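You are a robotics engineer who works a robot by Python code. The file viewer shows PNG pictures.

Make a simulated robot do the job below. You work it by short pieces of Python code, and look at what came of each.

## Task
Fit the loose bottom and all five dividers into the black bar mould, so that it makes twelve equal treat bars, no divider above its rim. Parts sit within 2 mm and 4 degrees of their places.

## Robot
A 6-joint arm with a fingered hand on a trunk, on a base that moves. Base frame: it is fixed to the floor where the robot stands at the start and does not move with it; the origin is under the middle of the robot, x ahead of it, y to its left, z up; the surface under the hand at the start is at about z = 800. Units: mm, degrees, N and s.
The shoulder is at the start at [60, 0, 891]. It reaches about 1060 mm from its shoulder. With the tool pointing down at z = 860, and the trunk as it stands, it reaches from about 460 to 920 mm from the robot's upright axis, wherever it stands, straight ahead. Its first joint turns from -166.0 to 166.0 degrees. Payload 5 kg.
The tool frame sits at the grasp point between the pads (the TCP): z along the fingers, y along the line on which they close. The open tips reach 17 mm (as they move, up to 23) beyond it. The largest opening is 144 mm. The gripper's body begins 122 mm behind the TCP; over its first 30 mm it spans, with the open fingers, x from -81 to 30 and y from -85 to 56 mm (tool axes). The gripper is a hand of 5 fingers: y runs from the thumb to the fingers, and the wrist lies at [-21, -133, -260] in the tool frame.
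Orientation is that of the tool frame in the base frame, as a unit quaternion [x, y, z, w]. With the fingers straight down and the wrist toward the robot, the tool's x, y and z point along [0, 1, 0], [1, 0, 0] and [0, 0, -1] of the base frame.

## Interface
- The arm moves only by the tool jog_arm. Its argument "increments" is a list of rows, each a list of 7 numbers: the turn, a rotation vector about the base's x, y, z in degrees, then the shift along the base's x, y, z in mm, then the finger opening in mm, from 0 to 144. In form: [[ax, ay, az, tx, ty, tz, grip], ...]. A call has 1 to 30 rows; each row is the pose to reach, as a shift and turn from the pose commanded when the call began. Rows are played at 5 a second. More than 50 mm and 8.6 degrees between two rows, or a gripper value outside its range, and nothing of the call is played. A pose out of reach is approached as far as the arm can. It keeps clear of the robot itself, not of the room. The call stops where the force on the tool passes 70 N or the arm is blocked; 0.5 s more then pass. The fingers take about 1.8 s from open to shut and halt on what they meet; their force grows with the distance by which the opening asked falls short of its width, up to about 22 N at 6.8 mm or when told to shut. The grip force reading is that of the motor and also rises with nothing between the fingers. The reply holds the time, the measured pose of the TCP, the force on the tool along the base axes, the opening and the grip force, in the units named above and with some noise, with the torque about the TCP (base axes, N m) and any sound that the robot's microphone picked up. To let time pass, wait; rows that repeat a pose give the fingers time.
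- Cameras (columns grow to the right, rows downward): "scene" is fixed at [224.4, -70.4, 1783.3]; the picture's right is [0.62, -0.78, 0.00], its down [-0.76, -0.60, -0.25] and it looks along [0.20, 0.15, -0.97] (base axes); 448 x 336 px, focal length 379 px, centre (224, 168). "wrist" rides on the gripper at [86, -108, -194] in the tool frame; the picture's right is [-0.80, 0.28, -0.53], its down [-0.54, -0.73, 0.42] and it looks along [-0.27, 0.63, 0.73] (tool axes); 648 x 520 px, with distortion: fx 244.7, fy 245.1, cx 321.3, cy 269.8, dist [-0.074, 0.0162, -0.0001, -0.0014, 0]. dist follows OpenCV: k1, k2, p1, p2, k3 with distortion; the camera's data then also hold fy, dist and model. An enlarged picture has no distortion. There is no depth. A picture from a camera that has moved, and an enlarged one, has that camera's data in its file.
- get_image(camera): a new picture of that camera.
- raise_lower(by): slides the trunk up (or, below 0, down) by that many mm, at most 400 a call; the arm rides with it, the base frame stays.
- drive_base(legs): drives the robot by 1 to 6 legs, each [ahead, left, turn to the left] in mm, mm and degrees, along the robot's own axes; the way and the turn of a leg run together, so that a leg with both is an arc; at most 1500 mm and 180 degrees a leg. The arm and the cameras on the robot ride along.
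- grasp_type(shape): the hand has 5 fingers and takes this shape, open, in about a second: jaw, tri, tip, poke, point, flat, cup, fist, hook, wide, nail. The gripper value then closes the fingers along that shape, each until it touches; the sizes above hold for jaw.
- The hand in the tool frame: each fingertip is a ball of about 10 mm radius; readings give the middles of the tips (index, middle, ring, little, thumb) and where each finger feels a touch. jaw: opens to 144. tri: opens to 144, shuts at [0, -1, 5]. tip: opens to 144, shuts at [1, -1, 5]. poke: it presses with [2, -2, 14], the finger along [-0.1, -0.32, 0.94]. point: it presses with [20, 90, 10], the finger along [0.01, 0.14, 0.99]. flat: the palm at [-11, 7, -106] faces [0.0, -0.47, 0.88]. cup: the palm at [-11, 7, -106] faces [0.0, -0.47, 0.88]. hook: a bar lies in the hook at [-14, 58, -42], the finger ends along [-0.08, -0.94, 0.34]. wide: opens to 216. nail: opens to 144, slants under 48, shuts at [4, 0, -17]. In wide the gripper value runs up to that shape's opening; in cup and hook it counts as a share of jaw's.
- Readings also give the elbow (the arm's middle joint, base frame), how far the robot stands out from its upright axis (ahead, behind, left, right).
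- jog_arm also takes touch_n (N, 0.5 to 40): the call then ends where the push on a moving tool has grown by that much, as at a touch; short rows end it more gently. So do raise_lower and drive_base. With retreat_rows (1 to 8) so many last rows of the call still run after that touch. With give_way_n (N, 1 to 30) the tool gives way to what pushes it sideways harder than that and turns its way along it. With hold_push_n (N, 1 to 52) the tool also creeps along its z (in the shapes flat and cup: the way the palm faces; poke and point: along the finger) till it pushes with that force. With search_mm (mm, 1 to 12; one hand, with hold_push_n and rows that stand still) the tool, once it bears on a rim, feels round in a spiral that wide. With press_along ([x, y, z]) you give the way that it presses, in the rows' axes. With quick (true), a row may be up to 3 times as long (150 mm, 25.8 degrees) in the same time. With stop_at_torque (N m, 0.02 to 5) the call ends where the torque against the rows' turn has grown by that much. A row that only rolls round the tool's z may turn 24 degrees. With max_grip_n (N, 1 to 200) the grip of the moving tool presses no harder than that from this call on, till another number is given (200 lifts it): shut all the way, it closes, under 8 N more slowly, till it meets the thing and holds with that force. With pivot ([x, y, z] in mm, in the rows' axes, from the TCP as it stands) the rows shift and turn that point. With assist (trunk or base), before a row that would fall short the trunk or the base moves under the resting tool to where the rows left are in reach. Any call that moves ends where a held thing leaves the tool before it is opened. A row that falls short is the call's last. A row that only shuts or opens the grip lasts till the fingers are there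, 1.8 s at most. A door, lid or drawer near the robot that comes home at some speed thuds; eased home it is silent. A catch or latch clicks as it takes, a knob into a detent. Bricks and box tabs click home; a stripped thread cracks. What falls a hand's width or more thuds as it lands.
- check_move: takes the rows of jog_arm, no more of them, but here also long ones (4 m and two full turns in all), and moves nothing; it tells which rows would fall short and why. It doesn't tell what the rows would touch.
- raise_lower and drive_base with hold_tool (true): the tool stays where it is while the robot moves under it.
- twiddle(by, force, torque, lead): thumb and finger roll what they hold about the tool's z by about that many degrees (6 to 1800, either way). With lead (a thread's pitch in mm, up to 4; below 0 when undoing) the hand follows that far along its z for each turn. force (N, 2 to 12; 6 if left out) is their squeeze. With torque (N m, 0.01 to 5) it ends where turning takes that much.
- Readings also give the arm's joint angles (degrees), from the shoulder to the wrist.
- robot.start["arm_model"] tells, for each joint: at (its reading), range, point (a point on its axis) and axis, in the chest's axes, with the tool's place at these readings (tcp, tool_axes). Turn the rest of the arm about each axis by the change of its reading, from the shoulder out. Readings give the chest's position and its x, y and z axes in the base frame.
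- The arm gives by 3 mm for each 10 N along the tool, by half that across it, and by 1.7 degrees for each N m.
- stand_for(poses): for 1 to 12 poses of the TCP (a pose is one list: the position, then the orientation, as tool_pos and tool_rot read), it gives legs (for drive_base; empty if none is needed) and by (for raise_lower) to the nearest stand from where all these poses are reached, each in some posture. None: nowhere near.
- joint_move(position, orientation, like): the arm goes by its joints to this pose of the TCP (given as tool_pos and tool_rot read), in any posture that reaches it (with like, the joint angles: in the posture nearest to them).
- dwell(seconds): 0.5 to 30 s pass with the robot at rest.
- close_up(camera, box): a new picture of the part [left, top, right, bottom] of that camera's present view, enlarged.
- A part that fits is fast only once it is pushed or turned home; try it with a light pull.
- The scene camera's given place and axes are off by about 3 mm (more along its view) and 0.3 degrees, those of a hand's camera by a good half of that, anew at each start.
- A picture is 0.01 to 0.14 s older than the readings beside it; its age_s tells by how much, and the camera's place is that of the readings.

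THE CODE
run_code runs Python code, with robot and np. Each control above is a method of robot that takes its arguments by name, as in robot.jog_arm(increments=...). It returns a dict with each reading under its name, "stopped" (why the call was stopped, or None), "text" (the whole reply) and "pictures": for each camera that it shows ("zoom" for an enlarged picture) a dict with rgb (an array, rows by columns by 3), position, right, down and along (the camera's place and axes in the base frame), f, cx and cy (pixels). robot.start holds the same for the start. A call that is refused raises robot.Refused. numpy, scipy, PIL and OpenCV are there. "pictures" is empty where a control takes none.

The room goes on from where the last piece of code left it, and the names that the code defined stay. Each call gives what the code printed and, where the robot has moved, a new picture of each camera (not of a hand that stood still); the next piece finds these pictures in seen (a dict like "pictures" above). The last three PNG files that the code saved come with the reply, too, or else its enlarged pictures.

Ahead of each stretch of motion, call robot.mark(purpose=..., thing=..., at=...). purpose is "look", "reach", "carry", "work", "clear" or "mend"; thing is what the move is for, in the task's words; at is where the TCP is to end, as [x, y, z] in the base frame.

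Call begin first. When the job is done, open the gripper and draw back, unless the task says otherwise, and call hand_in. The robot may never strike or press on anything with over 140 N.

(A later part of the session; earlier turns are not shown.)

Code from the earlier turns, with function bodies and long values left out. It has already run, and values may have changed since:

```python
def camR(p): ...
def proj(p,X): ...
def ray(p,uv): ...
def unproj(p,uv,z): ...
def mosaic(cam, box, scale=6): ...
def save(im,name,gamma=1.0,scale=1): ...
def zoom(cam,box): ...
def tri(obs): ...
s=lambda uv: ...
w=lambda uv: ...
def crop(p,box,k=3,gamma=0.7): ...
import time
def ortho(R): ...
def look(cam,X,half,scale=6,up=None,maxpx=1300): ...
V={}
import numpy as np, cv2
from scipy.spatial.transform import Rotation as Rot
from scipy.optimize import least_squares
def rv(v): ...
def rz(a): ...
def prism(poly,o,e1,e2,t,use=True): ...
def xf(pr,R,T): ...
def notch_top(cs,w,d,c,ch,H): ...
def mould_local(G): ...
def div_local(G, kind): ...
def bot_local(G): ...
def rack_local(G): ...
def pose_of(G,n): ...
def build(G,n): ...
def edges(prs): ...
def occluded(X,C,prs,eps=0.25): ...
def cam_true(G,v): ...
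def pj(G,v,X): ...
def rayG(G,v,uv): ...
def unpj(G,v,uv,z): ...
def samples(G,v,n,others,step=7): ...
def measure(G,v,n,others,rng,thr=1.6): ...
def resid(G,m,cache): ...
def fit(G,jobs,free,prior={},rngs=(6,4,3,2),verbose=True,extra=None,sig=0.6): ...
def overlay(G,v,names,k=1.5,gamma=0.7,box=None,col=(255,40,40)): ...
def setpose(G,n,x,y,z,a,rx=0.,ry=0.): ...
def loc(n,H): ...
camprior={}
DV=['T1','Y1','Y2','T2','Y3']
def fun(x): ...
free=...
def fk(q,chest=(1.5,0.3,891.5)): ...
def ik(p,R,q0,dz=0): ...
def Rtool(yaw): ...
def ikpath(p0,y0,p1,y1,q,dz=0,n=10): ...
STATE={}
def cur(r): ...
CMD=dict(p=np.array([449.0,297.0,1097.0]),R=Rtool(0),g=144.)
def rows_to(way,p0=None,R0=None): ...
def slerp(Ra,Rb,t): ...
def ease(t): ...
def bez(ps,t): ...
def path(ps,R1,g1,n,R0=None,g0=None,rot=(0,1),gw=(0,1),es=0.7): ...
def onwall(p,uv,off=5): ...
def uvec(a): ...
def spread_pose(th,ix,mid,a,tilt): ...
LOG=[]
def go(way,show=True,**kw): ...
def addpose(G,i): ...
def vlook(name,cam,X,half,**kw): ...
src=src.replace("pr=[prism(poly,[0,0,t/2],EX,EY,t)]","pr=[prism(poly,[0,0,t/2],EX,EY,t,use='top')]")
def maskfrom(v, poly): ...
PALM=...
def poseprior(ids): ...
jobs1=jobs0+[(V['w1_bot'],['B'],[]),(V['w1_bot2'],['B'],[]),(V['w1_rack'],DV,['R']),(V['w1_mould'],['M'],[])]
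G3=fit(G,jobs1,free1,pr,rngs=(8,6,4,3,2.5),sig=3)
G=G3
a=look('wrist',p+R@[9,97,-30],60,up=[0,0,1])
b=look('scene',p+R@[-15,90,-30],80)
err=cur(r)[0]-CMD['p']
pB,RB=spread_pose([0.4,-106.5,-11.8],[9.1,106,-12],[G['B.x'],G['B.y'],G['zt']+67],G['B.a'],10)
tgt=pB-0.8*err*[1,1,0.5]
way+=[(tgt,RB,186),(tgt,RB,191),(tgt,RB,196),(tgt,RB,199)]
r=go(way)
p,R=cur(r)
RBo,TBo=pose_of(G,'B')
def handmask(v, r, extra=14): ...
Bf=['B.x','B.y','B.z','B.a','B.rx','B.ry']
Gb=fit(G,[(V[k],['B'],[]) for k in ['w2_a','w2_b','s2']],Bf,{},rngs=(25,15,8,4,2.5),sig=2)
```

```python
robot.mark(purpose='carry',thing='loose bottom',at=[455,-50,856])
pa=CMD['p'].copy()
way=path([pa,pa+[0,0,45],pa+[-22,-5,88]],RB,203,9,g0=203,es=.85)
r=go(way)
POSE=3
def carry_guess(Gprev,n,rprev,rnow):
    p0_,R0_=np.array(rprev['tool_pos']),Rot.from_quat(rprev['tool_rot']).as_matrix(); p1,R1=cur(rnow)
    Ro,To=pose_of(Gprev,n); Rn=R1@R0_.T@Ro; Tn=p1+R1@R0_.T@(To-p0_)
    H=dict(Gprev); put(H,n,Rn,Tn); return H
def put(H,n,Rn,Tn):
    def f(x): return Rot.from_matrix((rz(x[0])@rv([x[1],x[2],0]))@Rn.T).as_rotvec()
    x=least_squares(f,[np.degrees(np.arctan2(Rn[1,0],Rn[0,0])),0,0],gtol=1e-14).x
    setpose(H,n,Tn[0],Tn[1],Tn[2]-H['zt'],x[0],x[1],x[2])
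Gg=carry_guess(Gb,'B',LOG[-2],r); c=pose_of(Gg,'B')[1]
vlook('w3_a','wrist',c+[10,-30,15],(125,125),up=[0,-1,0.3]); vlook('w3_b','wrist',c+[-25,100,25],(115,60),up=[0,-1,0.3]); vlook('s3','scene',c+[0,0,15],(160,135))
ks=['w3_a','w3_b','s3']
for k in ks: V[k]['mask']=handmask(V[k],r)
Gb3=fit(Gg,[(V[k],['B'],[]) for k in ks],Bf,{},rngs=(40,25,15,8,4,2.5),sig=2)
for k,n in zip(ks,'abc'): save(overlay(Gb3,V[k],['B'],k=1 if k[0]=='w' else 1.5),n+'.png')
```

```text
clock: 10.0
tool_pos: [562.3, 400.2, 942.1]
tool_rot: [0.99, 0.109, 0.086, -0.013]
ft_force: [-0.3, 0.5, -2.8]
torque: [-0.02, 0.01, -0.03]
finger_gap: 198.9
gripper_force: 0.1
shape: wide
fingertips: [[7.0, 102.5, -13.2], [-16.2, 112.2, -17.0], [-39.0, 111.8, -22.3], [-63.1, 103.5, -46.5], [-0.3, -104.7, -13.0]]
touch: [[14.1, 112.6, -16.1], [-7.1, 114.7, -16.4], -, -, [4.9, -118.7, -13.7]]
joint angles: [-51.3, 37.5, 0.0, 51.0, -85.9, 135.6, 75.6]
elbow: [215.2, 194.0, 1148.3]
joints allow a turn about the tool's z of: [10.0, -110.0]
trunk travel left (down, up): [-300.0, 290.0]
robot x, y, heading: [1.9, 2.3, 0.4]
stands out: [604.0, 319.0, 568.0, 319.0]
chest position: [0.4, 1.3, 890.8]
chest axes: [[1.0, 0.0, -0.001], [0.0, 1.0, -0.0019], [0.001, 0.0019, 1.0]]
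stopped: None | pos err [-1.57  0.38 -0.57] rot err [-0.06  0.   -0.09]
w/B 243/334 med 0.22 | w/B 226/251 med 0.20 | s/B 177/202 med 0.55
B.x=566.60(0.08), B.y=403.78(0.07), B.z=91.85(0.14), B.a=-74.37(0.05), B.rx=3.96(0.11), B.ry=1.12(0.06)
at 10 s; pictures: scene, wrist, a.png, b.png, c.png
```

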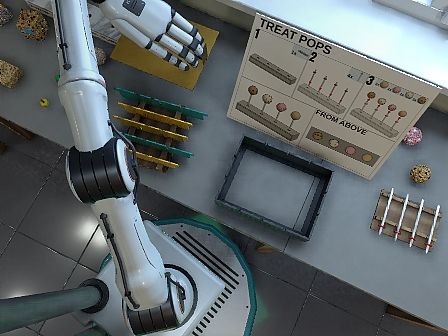

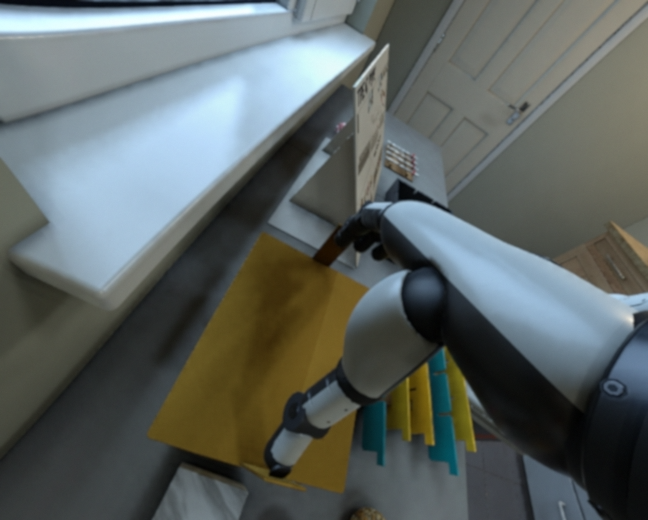

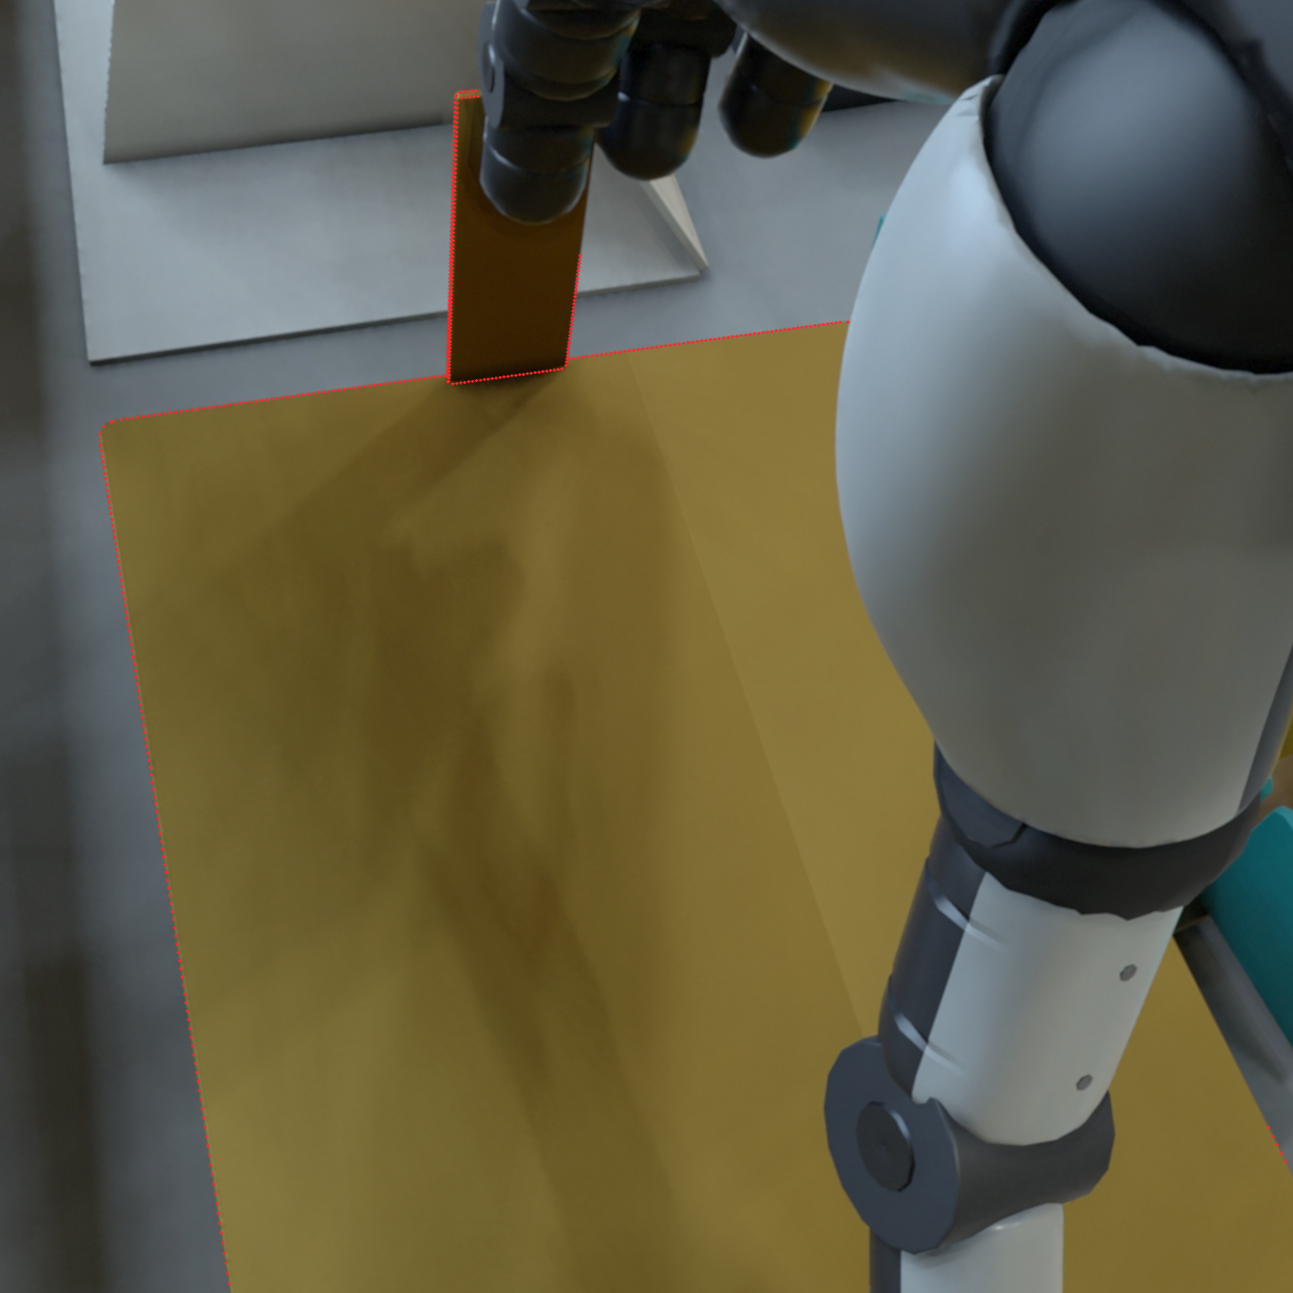

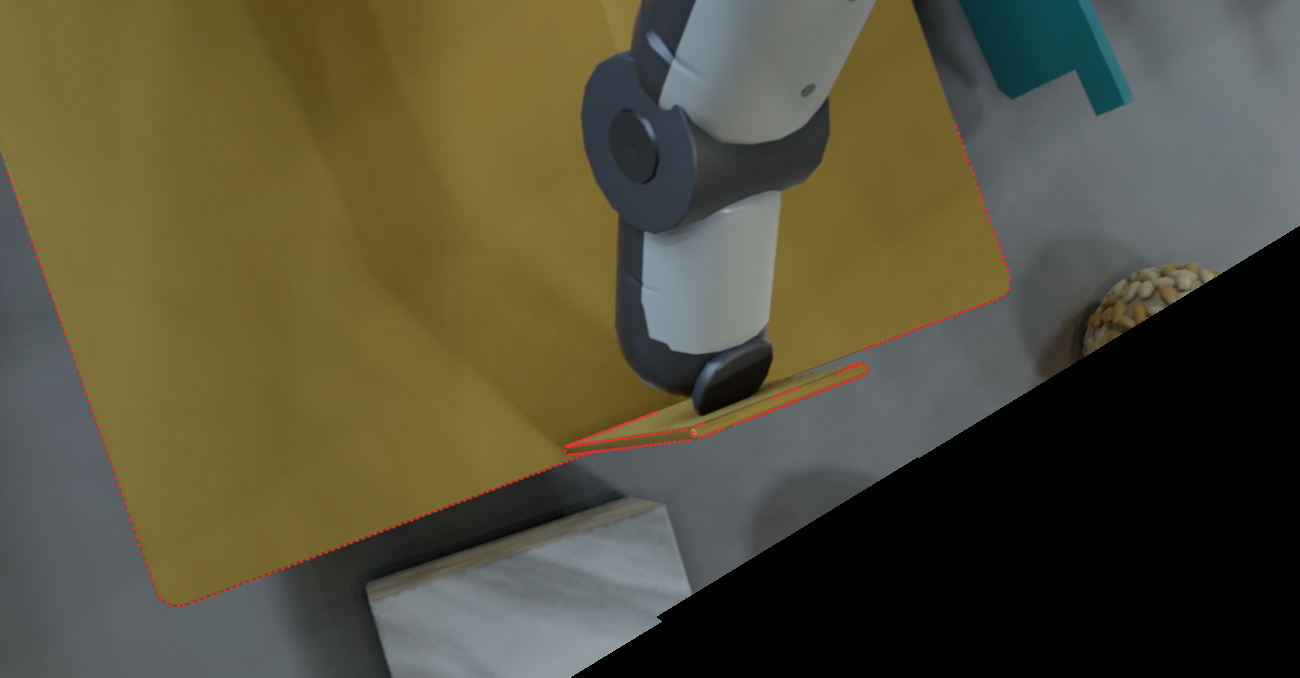

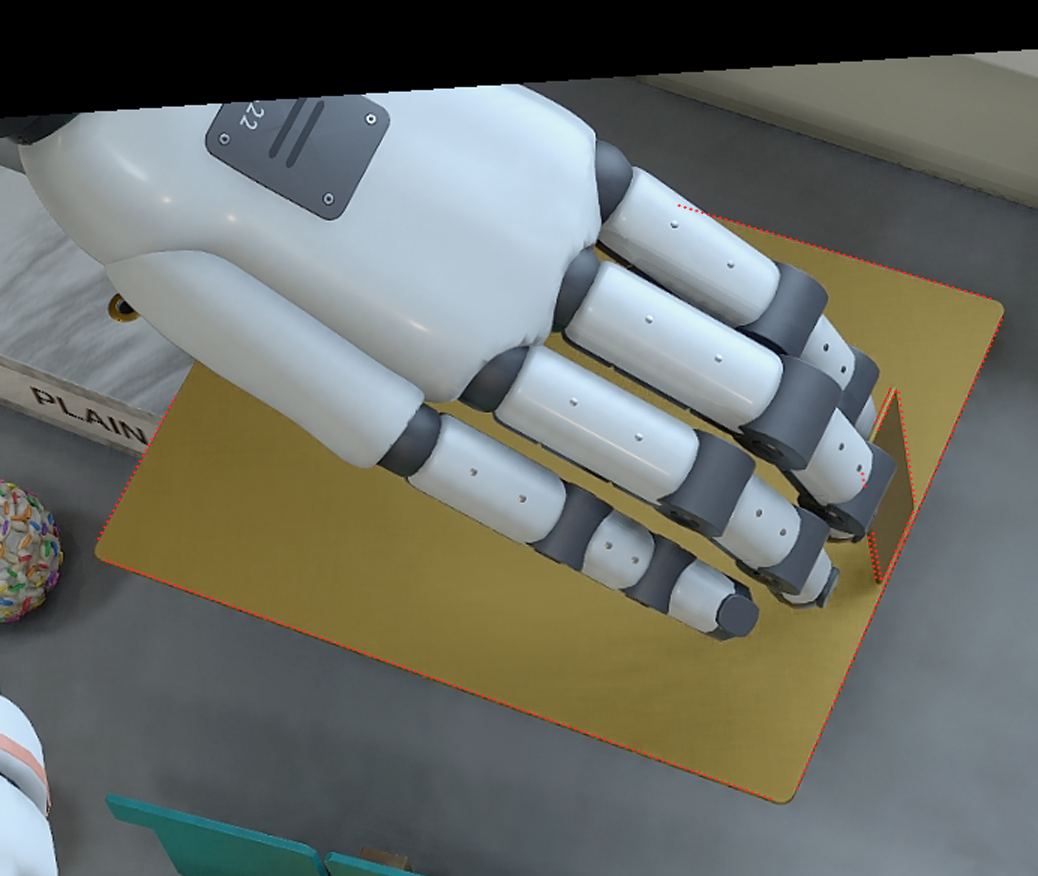

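```python
def tool_for(Gh,n,rh,Rt,Tt):
    """tool pose that brings held thing n (pose Gh at reading rh) to Rt,Tt"""
    p,R=np.array(rh['tool_pos']),Rot.from_quat(rh['tool_rot']).as_matrix(); Ro,To=pose_of(Gh,n)
    dR=Rt@Ro.T; return Tt+dR@(p-To),dR@R
RM,TM=pose_of(G,'M')
pt,Rt=tool_for(Gb3,'B',r,RM,TM+[0,0,69]); print(pt)
pa=CMD['p'].copy()
way=path([pa,(440,375,950),(385,250,950),(420,60,948),pt+[0,0,14],pt],Rt,203,19,es=.9,rot=(0.1,.8))
nn=np.array([.975,.224,0]);tt_=np.array([.224,-.975,0]); Ro,To=pose_of(Gb3,'B'); p,R=cur(r)
cor=np.array([R.T@(Ro@np.array([a*119,b*89,0])+To-p) for a in(1,-1) for b in (1,-1)])
q=np.array(r['joint angles']); prev=pa
for p_,R_,g in way:
    c=p_+cor@R_.T; q,e=ik(p_,R_,q)
    print(np.round(p_),'step',round(np.linalg.norm(p_-prev)),'low',round(c[:,2].min()-G['zt']),'gap to card side',round(-46-(c@tt_).max()),'front',round(569+.58*(c[:,2].min()-801)-(c@nn).max()),np.round(q)); prev=p_
print(robot.check_move(increments=rows_to(way))['text'])
```

```text
[452.67 -51.99 919.52]
[556. 398. 943.] step 8 low 84 gap to card side 97 front -114 [-52.  36.   0.  53. -85. 135.  77.]
[541. 394. 944.] step 16 low 85 gap to card side 96 front -97 [-53.  33.   0.  58. -84. 133.  80.]
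[521. 385. 945.] step 22 low 87 gap to card side 92 front -74 [-54.  30.   0.  63. -82. 132.  83.]
[498. 370. 946.] step 27 low 88 gap to card side 82 front -48 [-55.  25.   0.  70. -80. 130.  86.]
[475. 347. 947.] step 32 low 90 gap to card side 66 front -19 [-55.  19.   0.  78. -78. 128.  89.]
[455. 317. 948.] step 37 low 91 gap to card side 40 front 8 [-55.  13.   0.  86. -77. 125.  91.]
[439. 278. 948.] step 42 low 92 gap to card side 6 front 34 [-54.   7.   0.  94. -75. 123.  92.]
[428. 233. 948.] step 46 low 92 gap to card side -36 front 54 [-51.   0.   0. 101. -74. 120.  92.]
[423. 183. 946.] step 50 low 92 gap to card side -83 front 71 [-48.  -6.   0. 108. -73. 117.  91.]
[423. 133. 945.] step 50 low 91 gap to card side -132 front 82 [-42. -11.   0. 114. -73. 113.  88.]
[427.  85. 942.] step 48 low 89 gap to card side -180 front 88 [-36. -16.   0. 118. -72. 108.  85.]
[432.  43. 939.] step 43 low 87 gap to card side -222 front 91 [-30. -18.   0. 120. -70. 104.  83.]
[439.   8. 935.] step 36 low 84 gap to card side -258 front 92 [-24. -20.   0. 122. -69.  99.  80.]
[444. -18. 932.] step 27 low 81 gap to card side -285 front 90 [-19. -20.   0. 123. -68.  95.  78.]
[448. -36. 928.] step 18 low 77 gap to card side -303 front 89 [-16. -20.   0. 123. -67.  92.  77.]
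[451. -46. 925.] step 11 low 74 gap to card side -313 front 87 [-14. -20.   0. 124. -66.  90.  77.]
[452. -50. 922.] step 6 low 72 gap to card side -318 front 85 [-13. -20.   0. 124. -66.  89.  77.]
[453. -52. 920.] step 2 low 70 gap to card side -319 front 84 [-13. -20.   0. 124. -66.  89.  77.]
[453. -52. 920.] step 1 low 69 gap to card side -320 front 83 [-13. -20.   0. 124. -66.  88.  77.]
every row is in reach
fingertips at the last pose, as now bent (base frame): [[481.0, -151.0, 935.0], [459.0, -165.0, 937.0], [436.0, -170.0, 939.0], [409.0, -168.0, 961.0], [427.0, 51.0, 931.0]]
at 10 s; pictures: scene, wrist
```

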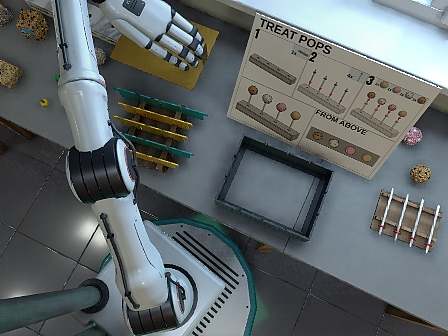

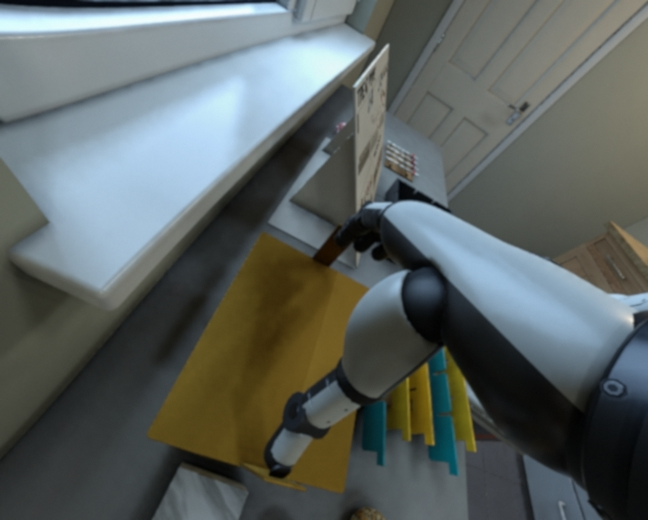

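```python
def path(ps,R1,g1,n,R0=None,g0=None,rot=(0,1),gw=(0,1),acc=0.3,dec=0.4):
    R0=CMD['R'] if R0 is None else R0; g0=CMD['g'] if g0 is None else g0
    ts=np.linspace(0,1,300); P_=np.array([bez(ps,t) for t in ts]); sl=np.r_[0,np.cumsum(np.linalg.norm(np.diff(P_,axis=0),axis=1))]
    tm=(np.arange(n)+.5)/n; vel=np.minimum(1,np.minimum(np.sin(np.pi/2*np.clip(tm/acc,0,1)),np.sin(np.pi/2*np.clip((1-tm)/dec,0,1)))); ss=np.cumsum(vel)/vel.sum()
    out=[]
    for i in range(n):
        t=(i+1)/n; tr=np.clip((t-rot[0])/(rot[1]-rot[0]),0,1); tr=0.5*ease(tr)+0.5*tr; tg=np.clip((t-gw[0])/(gw[1]-gw[0]),0,1)
        out.append((np.array([np.interp(ss[i]*sl[-1],sl,P_[:,k]) for k in range(3)]) if sl[-1]>1e-6 else P_[-1],slerp(R0,R1,tr),g0+(g1-g0)*tg))
    return out
way=path([pa,(425,385,950),(370,260,950),(415,60,950),pt+[0,0,22],pt],Rt,203,20,rot=(0.1,.8))
way.append(way[-1])
r=go(way)
POSE=4
Gg=carry_guess(Gb3,'B',LOG[-2],r); c=pose_of(Gg,'B')[1]
def views_bottom(i,c):
    vlook('w%d_a'%i,'wrist',c+[15,-30,0],(135,135),up=[0,-1,0.3]); vlook('w%d_b'%i,'wrist',c+[-25,100,10],(125,70),up=[0,-1,0.3]); vlook('s%d'%i,'scene',c+[0,0,0],(170,150))
    ks=['w%d_a'%i,'w%d_b'%i,'s%d'%i]
    for k in ks: V[k]['mask']=handmask(V[k],STATE['r'])
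    return ks
ks=views_bottom(4,c)
Gb4=fit(Gg,[(V[k],['B'],[]) for k in ks],Bf,{},rngs=(40,25,15,8,4,2.5),sig=2)
for k,n in zip(ks,'abc'): save(overlay(Gb4,V[k],['B','M'],k=1 if k[0]=='w' else 1.5,gamma=.6),n+'.png')
```

```text
clock: 14.8
tool_pos: [451.3, -52.5, 920.1]
tool_rot: [0.992, 0.11, 0.053, 0.0]
ft_force: [-0.7, -0.1, -2.0]
torque: [-0.01, 0.03, -0.01]
finger_gap: 200.0
gripper_force: 0.0
shape: wide
fingertips: [[8.4, 103.0, -13.3], [-16.2, 112.2, -17.0], [-39.0, 111.8, -22.3], [-63.1, 103.5, -46.5], [1.0, -106.0, -14.1]]
touch: [[14.7, 112.4, -15.3], [-5.6, 113.2, -19.1], -, -, [7.6, -120.1, -15.1]]
joint angles: [-12.6, -20.3, 0.0, 124.3, -65.4, 88.3, 76.5]
elbow: [-23.6, -17.0, 1236.2]
joints allow a turn about the tool's z of: [160.0, -10.0]
trunk travel left (down, up): [-300.0, 290.0]
robot x, y, heading: [1.9, 2.3, 0.4]
stands out: [503.0, 319.0, 319.0, 319.0]
chest position: [-0.2, 0.1, 891.0]
chest axes: [[1.0, 0.0, -0.0003], [0.0, 1.0, -0.0004], [0.0003, 0.0004, 1.0]]
stopped: None | pos err [-1.37 -0.51  0.58] rot err [0.24 0.09 0.16]
w/B 241/331 med 0.27 | w/B 228/258 med 0.16 | s/B 161/165 med 0.98
B.x=456.64(0.09), B.y=-48.40(0.08), B.z=69.39(0.19), B.a=-74.64(0.06), B.rx=3.35(0.14), B.ry=0.19(0.07)
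at 15 s; pictures: scene, wrist, a.png, b.png, c.png
```

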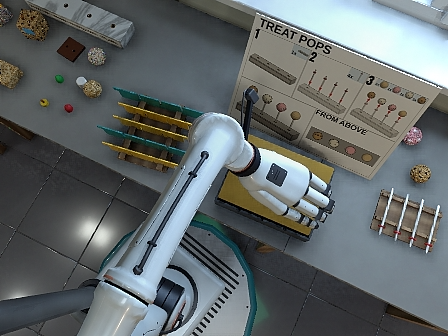

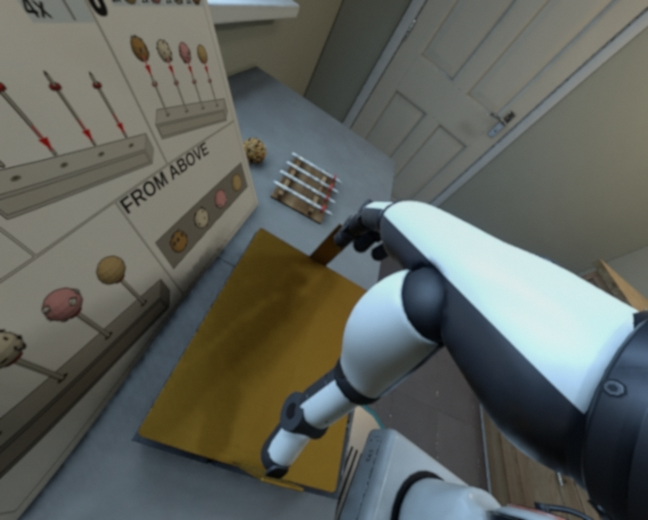

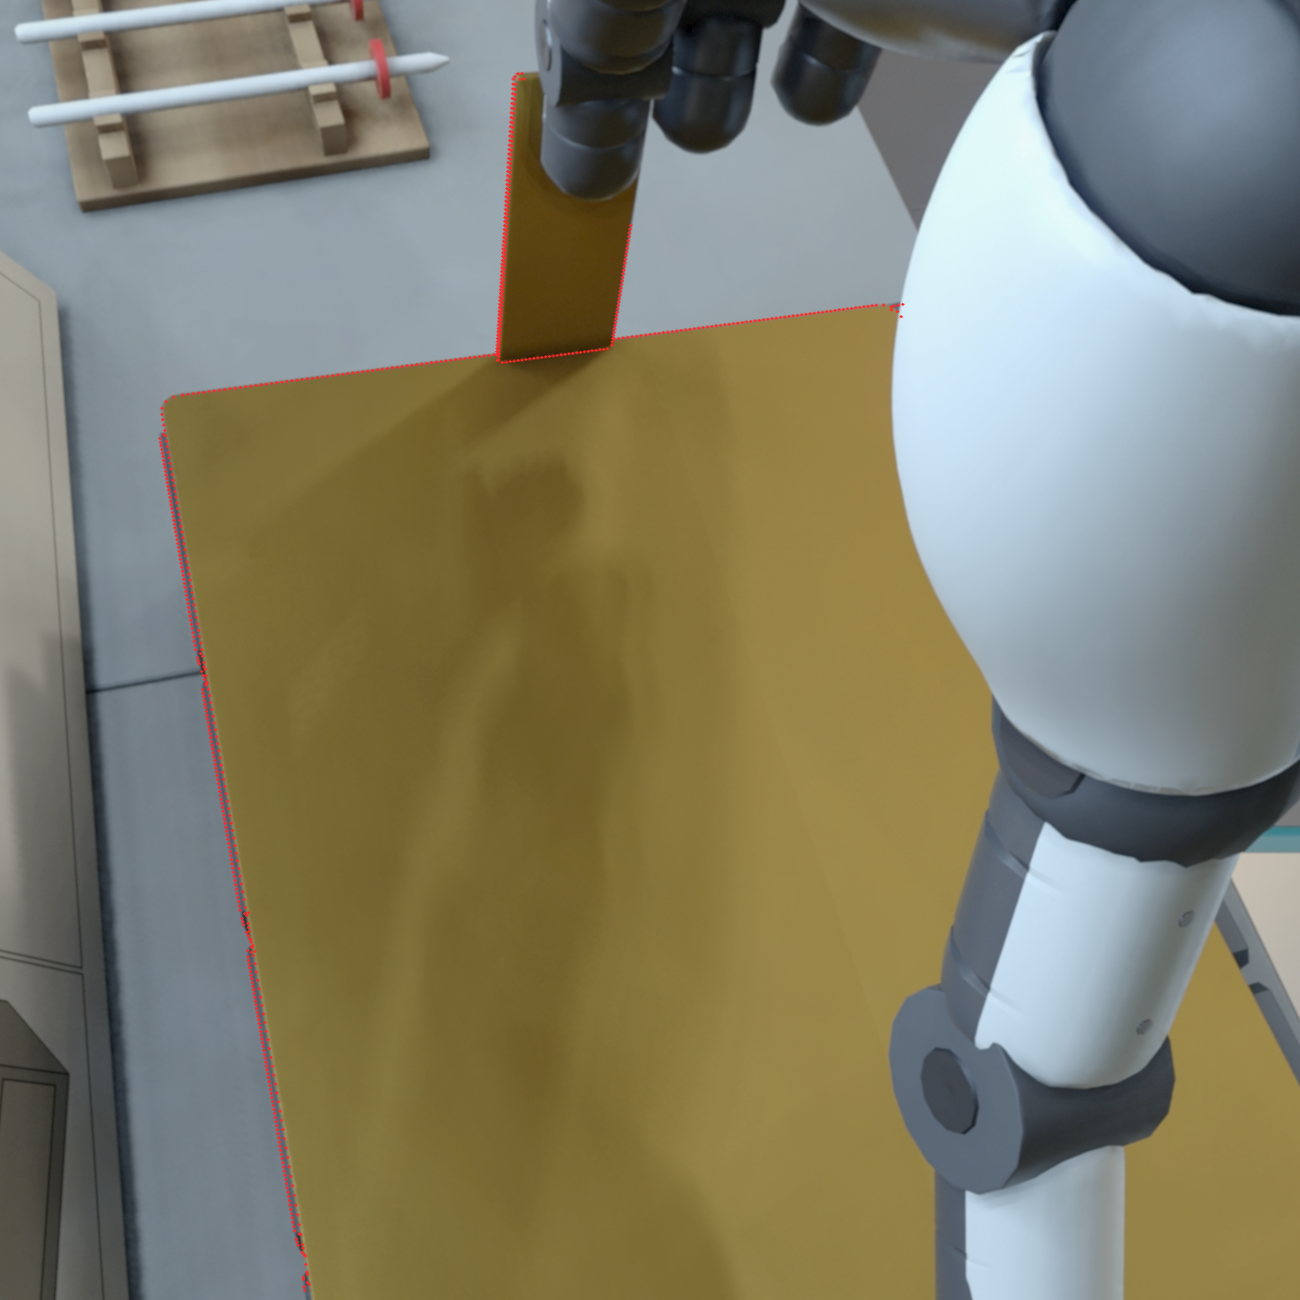

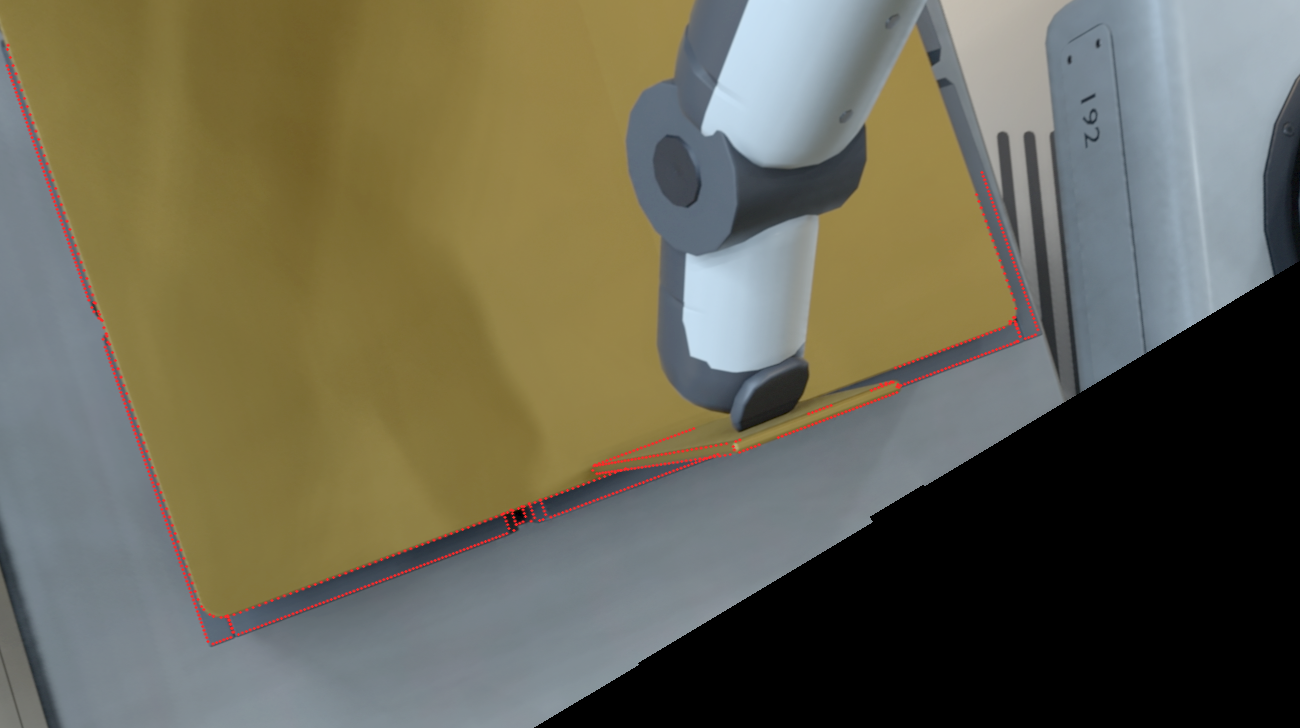

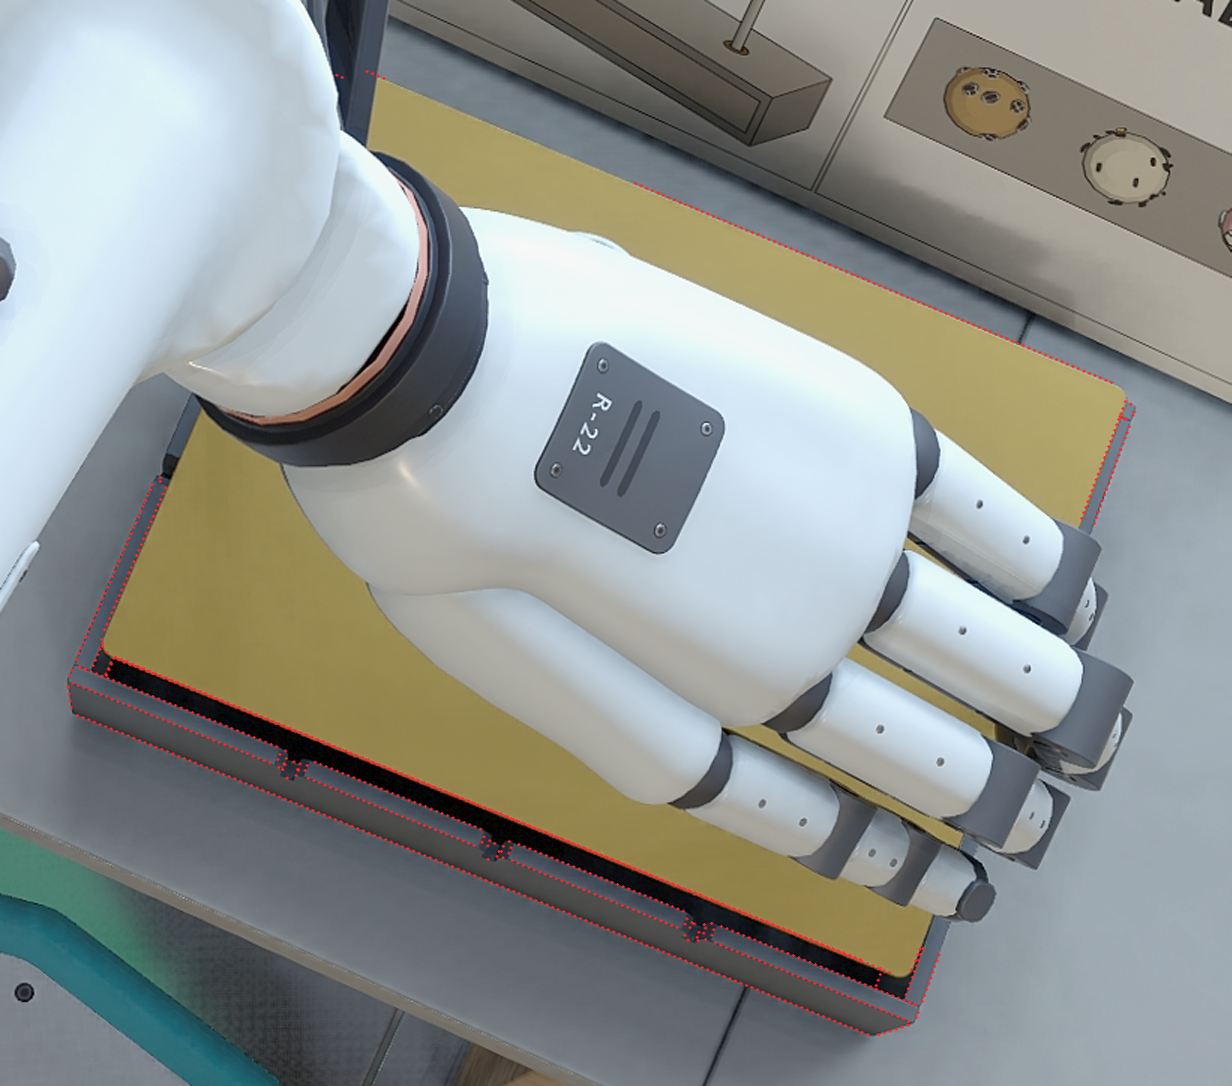

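```python
src=src.replace("if n=='B':","if n[0]=='B':"); exec(src)
def copyobj(Gs,n,Gd,m):
    for k in ['x','y','z','a','rx','ry']: Gd[m+'.'+k]=Gs[n+'.'+k]
def six(n): return [n+'.'+k for k in ['x','y','z','a','rx','ry']]
def poseprior(ids,a=0.5,b=0.12): return {'p%d.%s'%(i,k):(0,a if len(k)==1 else b) for i in ids for k in ['x','y','z','rx','ry','rz']}
H=dict(G); copyobj(Gb,'B',H,'B2'); copyobj(Gb3,'B',H,'B3'); copyobj(Gb4,'B',H,'B4')
for i in (2,3,4): addpose(H,i)
V['s4']['mask']+=[[(0,0),(262,0),(250,100),(330,150),(320,260),(190,315),(100,270),(0,410)]]
jobs4=jobs1+[(V[k],['B2'],[]) for k in ['w2_a','w2_b','s2']]+[(V[k],['B3'],[]) for k in ['w3_a','w3_b','s3']]+[(V[k],['B4','M'],[]) for k in ['w4_a','w4_b','s4']]
pr=dict(camprior); pr.update({n+'.rx':(0,1.) for n in DV}); pr.update(poseprior(range(5))); pr['zt']=(800,3)
free4=[f for f in free if f not in('tt','tu','dc','dch')]+list(poseprior(range(5)))+six('B2')+six('B3')+six('B4')
t0=time.time(); G4=fit(H,jobs4,free4,pr,rngs=(4,3,2.5),sig=2.5); print(time.time()-t0)
def rel(G,n,m='M'):
    Rm,Tm=pose_of(G,m); Rn,Tn=pose_of(G,n); return Rm.T@(Tn-Tm),np.degrees(Rot.from_matrix(Rm.T@Rn).as_rotvec())
print(rel(G4,'B4'))
```

```text
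s/M 1158/1410 med 0.30 | w/M 722/935 med 0.33 | s/T1 236/254 med 0.20 | s/Y1 193/203 med 0.15 | s/Y2 194/199 med 0.10 | s/T2 264/273 med 0.13 | s/Y3 198/201 med 0.15 | w/T1 367/377 med 0.22 | w/Y1 269/291 med 0.21 | w/Y2 175/175 med 0.35 | w/T2 311/324 med 0.25 | w/Y3 279/285 med 0.14 | s/B 149/172 med 0.22 | w/B 396/436 med 0.36 | w/B 297/369 med 0.31 | w/B 254/277 med 0.29 | w/T1 191/215 med 0.33 | w/Y1 153/174 med 0.30 | w/Y2 99/121 med 0.32 | w/T2 71/94 med 0.41 | w/Y3 36/36 med 0.30 | w/M 237/273 med 0.45 | w/B2 240/307 med 0.15 | w/B2 272/289 med 0.16 | s/B2 158/178 med 0.19 | w/B3 243/333 med 0.26 | w/B3 221/250 med 0.12 | s/B3 177/202 med 0.48 | w/B4 241/330 med 0.18 | w/M 134/139 med 0.36 | w/B4 226/257 med 0.13 | w/M 246/248 med 0.32 | s/B4 160/163 med 0.81 | s/M 419/421 med 0.22
sc.x=-3.66(1.29), wc.x=0.26(0.90), sc.y=4.18(1.28), wc.y=0.08(0.79), sc.z=0.12(1.69), wc.z=0.70(1.40), sc.rx=0.09(0.06), wc.rx=0.17(0.07), sc.ry=0.10(0.07), wc.ry=0.12(0.08), sc.rz=-0.25(0.08), wc.rz=0.26(0.08), zt=800.72(1.63), mL=250.19(0.29), mW=190.09(0.24), mt=4.86(0.09), mH=55.60(0.35), pu=60.08(0.12), pv=60.04(0.25), nw=4.14(0.22), nd=14.62(0.56), lw=14.05(0.18), lt=3.49(0.47), TL=264.76(0.73), TB=238.70(0.42), YL=205.04(0.37), YB=178.87(0.47), dH=49.37(0.29), de=13.01(0.21), sw=3.80(0.19), Yd=25.31(0.57), Td=25.46(0.47), dt=2.94(0.08), bL=238.17(0.20), bW=178.14(0.22), tw=26.98(0.29), tH=77.47(0.34), M.x=454.18(0.71), M.y=-49.88(0.69), M.a=-74.55(0.09), B.x=587.77(0.68), B.y=404.40(0.69), B.a=-75.02(0.10), T1.x=446.37(0.62), T1.y=324.86(0.63), T1.z=57.64(0.32), T1.a=-68.63(0.10), T1.rx=0.10(0.23), Y1.x=410.97(0.63), Y1.y=310.95(0.64), Y1.z=57.61(0.37), Y1.a=-68.61(0.12), Y1.rx=0.11(0.26), Y2.x=375.46(0.63), Y2.y=297.12(0.66), Y2.z=57.52(0.42), Y2.a=-68.62(0.15), Y2.rx=0.18(0.34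), T2.x=340.00(0.62), T2.y=283.20(0.65), T2.z=57.55(0.41), T2.a=-68.61(0.10), T2.rx=0.13(0.26), Y3.x=304.58(0.63), Y3.y=269.28(0.68), Y3.z=57.64(0.46), Y3.a=-68.64(0.11), Y3.rx=0.11(0.23), p0.x=0.15(0.48), p0.y=-0.07(0.48), p0.z=0.02(0.38), p0.rx=0.01(0.08), p0.ry=0.12(0.07), p0.rz=-0.03(0.07), p1.x=0.00(0.42), p1.y=-0.04(0.37), p1.z=0.30(0.38), p1.rx=0.19(0.06), p1.ry=0.02(0.07), p1.rz=0.05(0.06), p2.x=0.23(0.43), p2.y=-0.01(0.41), p2.z=0.11(0.47), p2.rx=0.00(0.10), p2.ry=-0.06(0.10), p2.rz=0.04(0.11), p3.x=-0.15(0.44), p3.y=0.12(0.40), p3.z=-0.02(0.46), p3.rx=0.04(0.10), p3.ry=0.02(0.10), p3.rz=-0.01(0.11), p4.x=0.10(0.46), p4.y=0.10(0.42), p4.z=-0.36(0.40), p4.rx=0.12(0.09), p4.ry=-0.00(0.10), p4.rz=0.02(0.07), B2.x=585.03(0.73), B2.y=405.90(0.79), B2.z=4.20(0.70), B2.a=-74.05(0.14), B2.rx=0.95(0.21), B2.ry=0.75(0.15), B3.x=566.64(0.74), B3.y=403.47(0.79), B3.z=91.83(0.68), B3.a=-74.41(0.14), B3.rx=4.06(0.20), B3.ry=1.04(0.13), B4.x=457.10(0.70), B4.y=-48.37(0.67), B4.z=68.77(0.53), B4.a=-74.68(0.12), B4.rx=3.42(0.22), B4.ry=0.18(0.14)
17.73664355278015
(array([-0.68,  3.22, 68.77]), array([ 3.42,  0.17, -0.13]))
at 15 s; pictures: none, as the robot has not moved
```

```python
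G=G4; RM,TM=pose_of(G,'M')
def nudge(G,n,tgt_T,rotv=(0,0,0),m='M'):
    """commanded tool pose that shifts held thing n to tgt_T (mould frame) and turns it by rotv (mould frame, about its origin)"""
    Rm,Tm=pose_of(G,m); Rn,Tn=pose_of(G,n); dR=rv(Rm@np.array(rotv,float))
    return Tm+Rm@np.array(tgt_T,float)+dR@(CMD['p']-Tn),dR@CMD['R']
p1,R1=nudge(G,'B4',[0,0.6,62.8],[0,-0.17,0.13])
way=path([CMD['p'],p1+[0,0,3],p1],R1,203,3)
r=go(way+[way[-1]])
def track(Gin,n,m,i,ks,others=(),rngs=(12,6,4,2.5),guess=True,extra_static=('M',),free_pose=True):
    H=carry_guess(Gin,n,LOG[-2],LOG[-1]) if guess else dict(Gin)
    Hn=dict(Gin); copyobj(H,n,Hn,m); addpose(Hn,i)
    Hn=fit(Hn,[(V[k],[m],list(extra_static)+list(others)) for k in ks],six(m),{},rngs=rngs,sig=2,verbose=False)
    if free_pose:
        pp=poseprior([i]); Hn=fit(Hn,[(V[k],[m]+list(extra_static),list(others)) for k in ks],six(m)+list(pp),pp,rngs=(5,3,2.5),sig=2)
    print(m,'in mould frame',*rel(Hn,m))
    return Hn
POSE=5; ks=views_bottom(5,TM+[0,0,62]); V['s5']['mask']+=V['s4']['mask'][-1:]
G5=track(G,'B4','B5',5,ks)
for k,n in zip(ks,'abc'): save(overlay(G5,V[k],['B5','M'],k=1 if k[0]=='w' else 1.5,gamma=.6),n+'.png')
```

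```text
clock: 15.6
tool_pos: [449.9, -53.8, 914.3]
tool_rot: [0.992, 0.11, 0.053, 0.001]
ft_force: [0.0, 1.0, -2.7]
torque: [-0.01, -0.02, 0.02]
finger_gap: 200.3
gripper_force: 0.0
shape: wide
fingertips: [[8.4, 103.0, -13.3], [-15.9, 111.1, -16.2], [-39.0, 111.8, -22.3], [-63.1, 103.5, -46.5], [1.0, -106.0, -14.1]]
touch: [[14.3, 112.8, -16.0], [-5.8, 114.0, -19.4], -, -, [6.2, -119.7, -15.2]]
joint angles: [-12.4, -20.6, 0.0, 125.5, -65.2, 87.3, 77.5]
elbow: [-26.4, -17.2, 1239.6]
joints allow a turn about the tool's z of: [160.0, -10.0]
trunk travel left (down, up): [-300.0, 290.0]
robot x, y, heading: [1.9, 2.3, 0.4]
stands out: [501.0, 319.0, 319.0, 319.0]
chest position: [-0.2, 0.1, 891.0]
chest axes: [[1.0, 0.0, -0.0003], [0.0, 1.0, -0.0004], [0.0003, 0.0004, 1.0]]
stopped: None | pos err [-0.4  -0.58  0.74] rot err [0.29 0.12 0.02]
w/B5 239/329 med 0.22 | w/M 278/336 med 0.58 | w/B5 234/268 med 0.24 | w/M 438/494 med 0.58 | s/B5 158/161 med 0.42 | s/M 390/392 med 0.13
B5.x=454.23(0.09), B5.y=-50.00(0.09), B5.z=63.14(0.33), B5.a=-74.60(0.06), B5.rx=3.29(0.17), B5.ry=0.17(0.10), p5.x=0.40(0.34), p5.y=-0.16(0.33), p5.z=-0.66(0.28), p5.rx=0.03(0.07), p5.ry=0.03(0.07), p5.rz=0.05(0.03)
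B5 in mould frame [ 0.13  0.02 63.14] [ 3.29  0.17 -0.05]
at 16 s; pictures: scene, wrist, a.png, b.png, c.png
```

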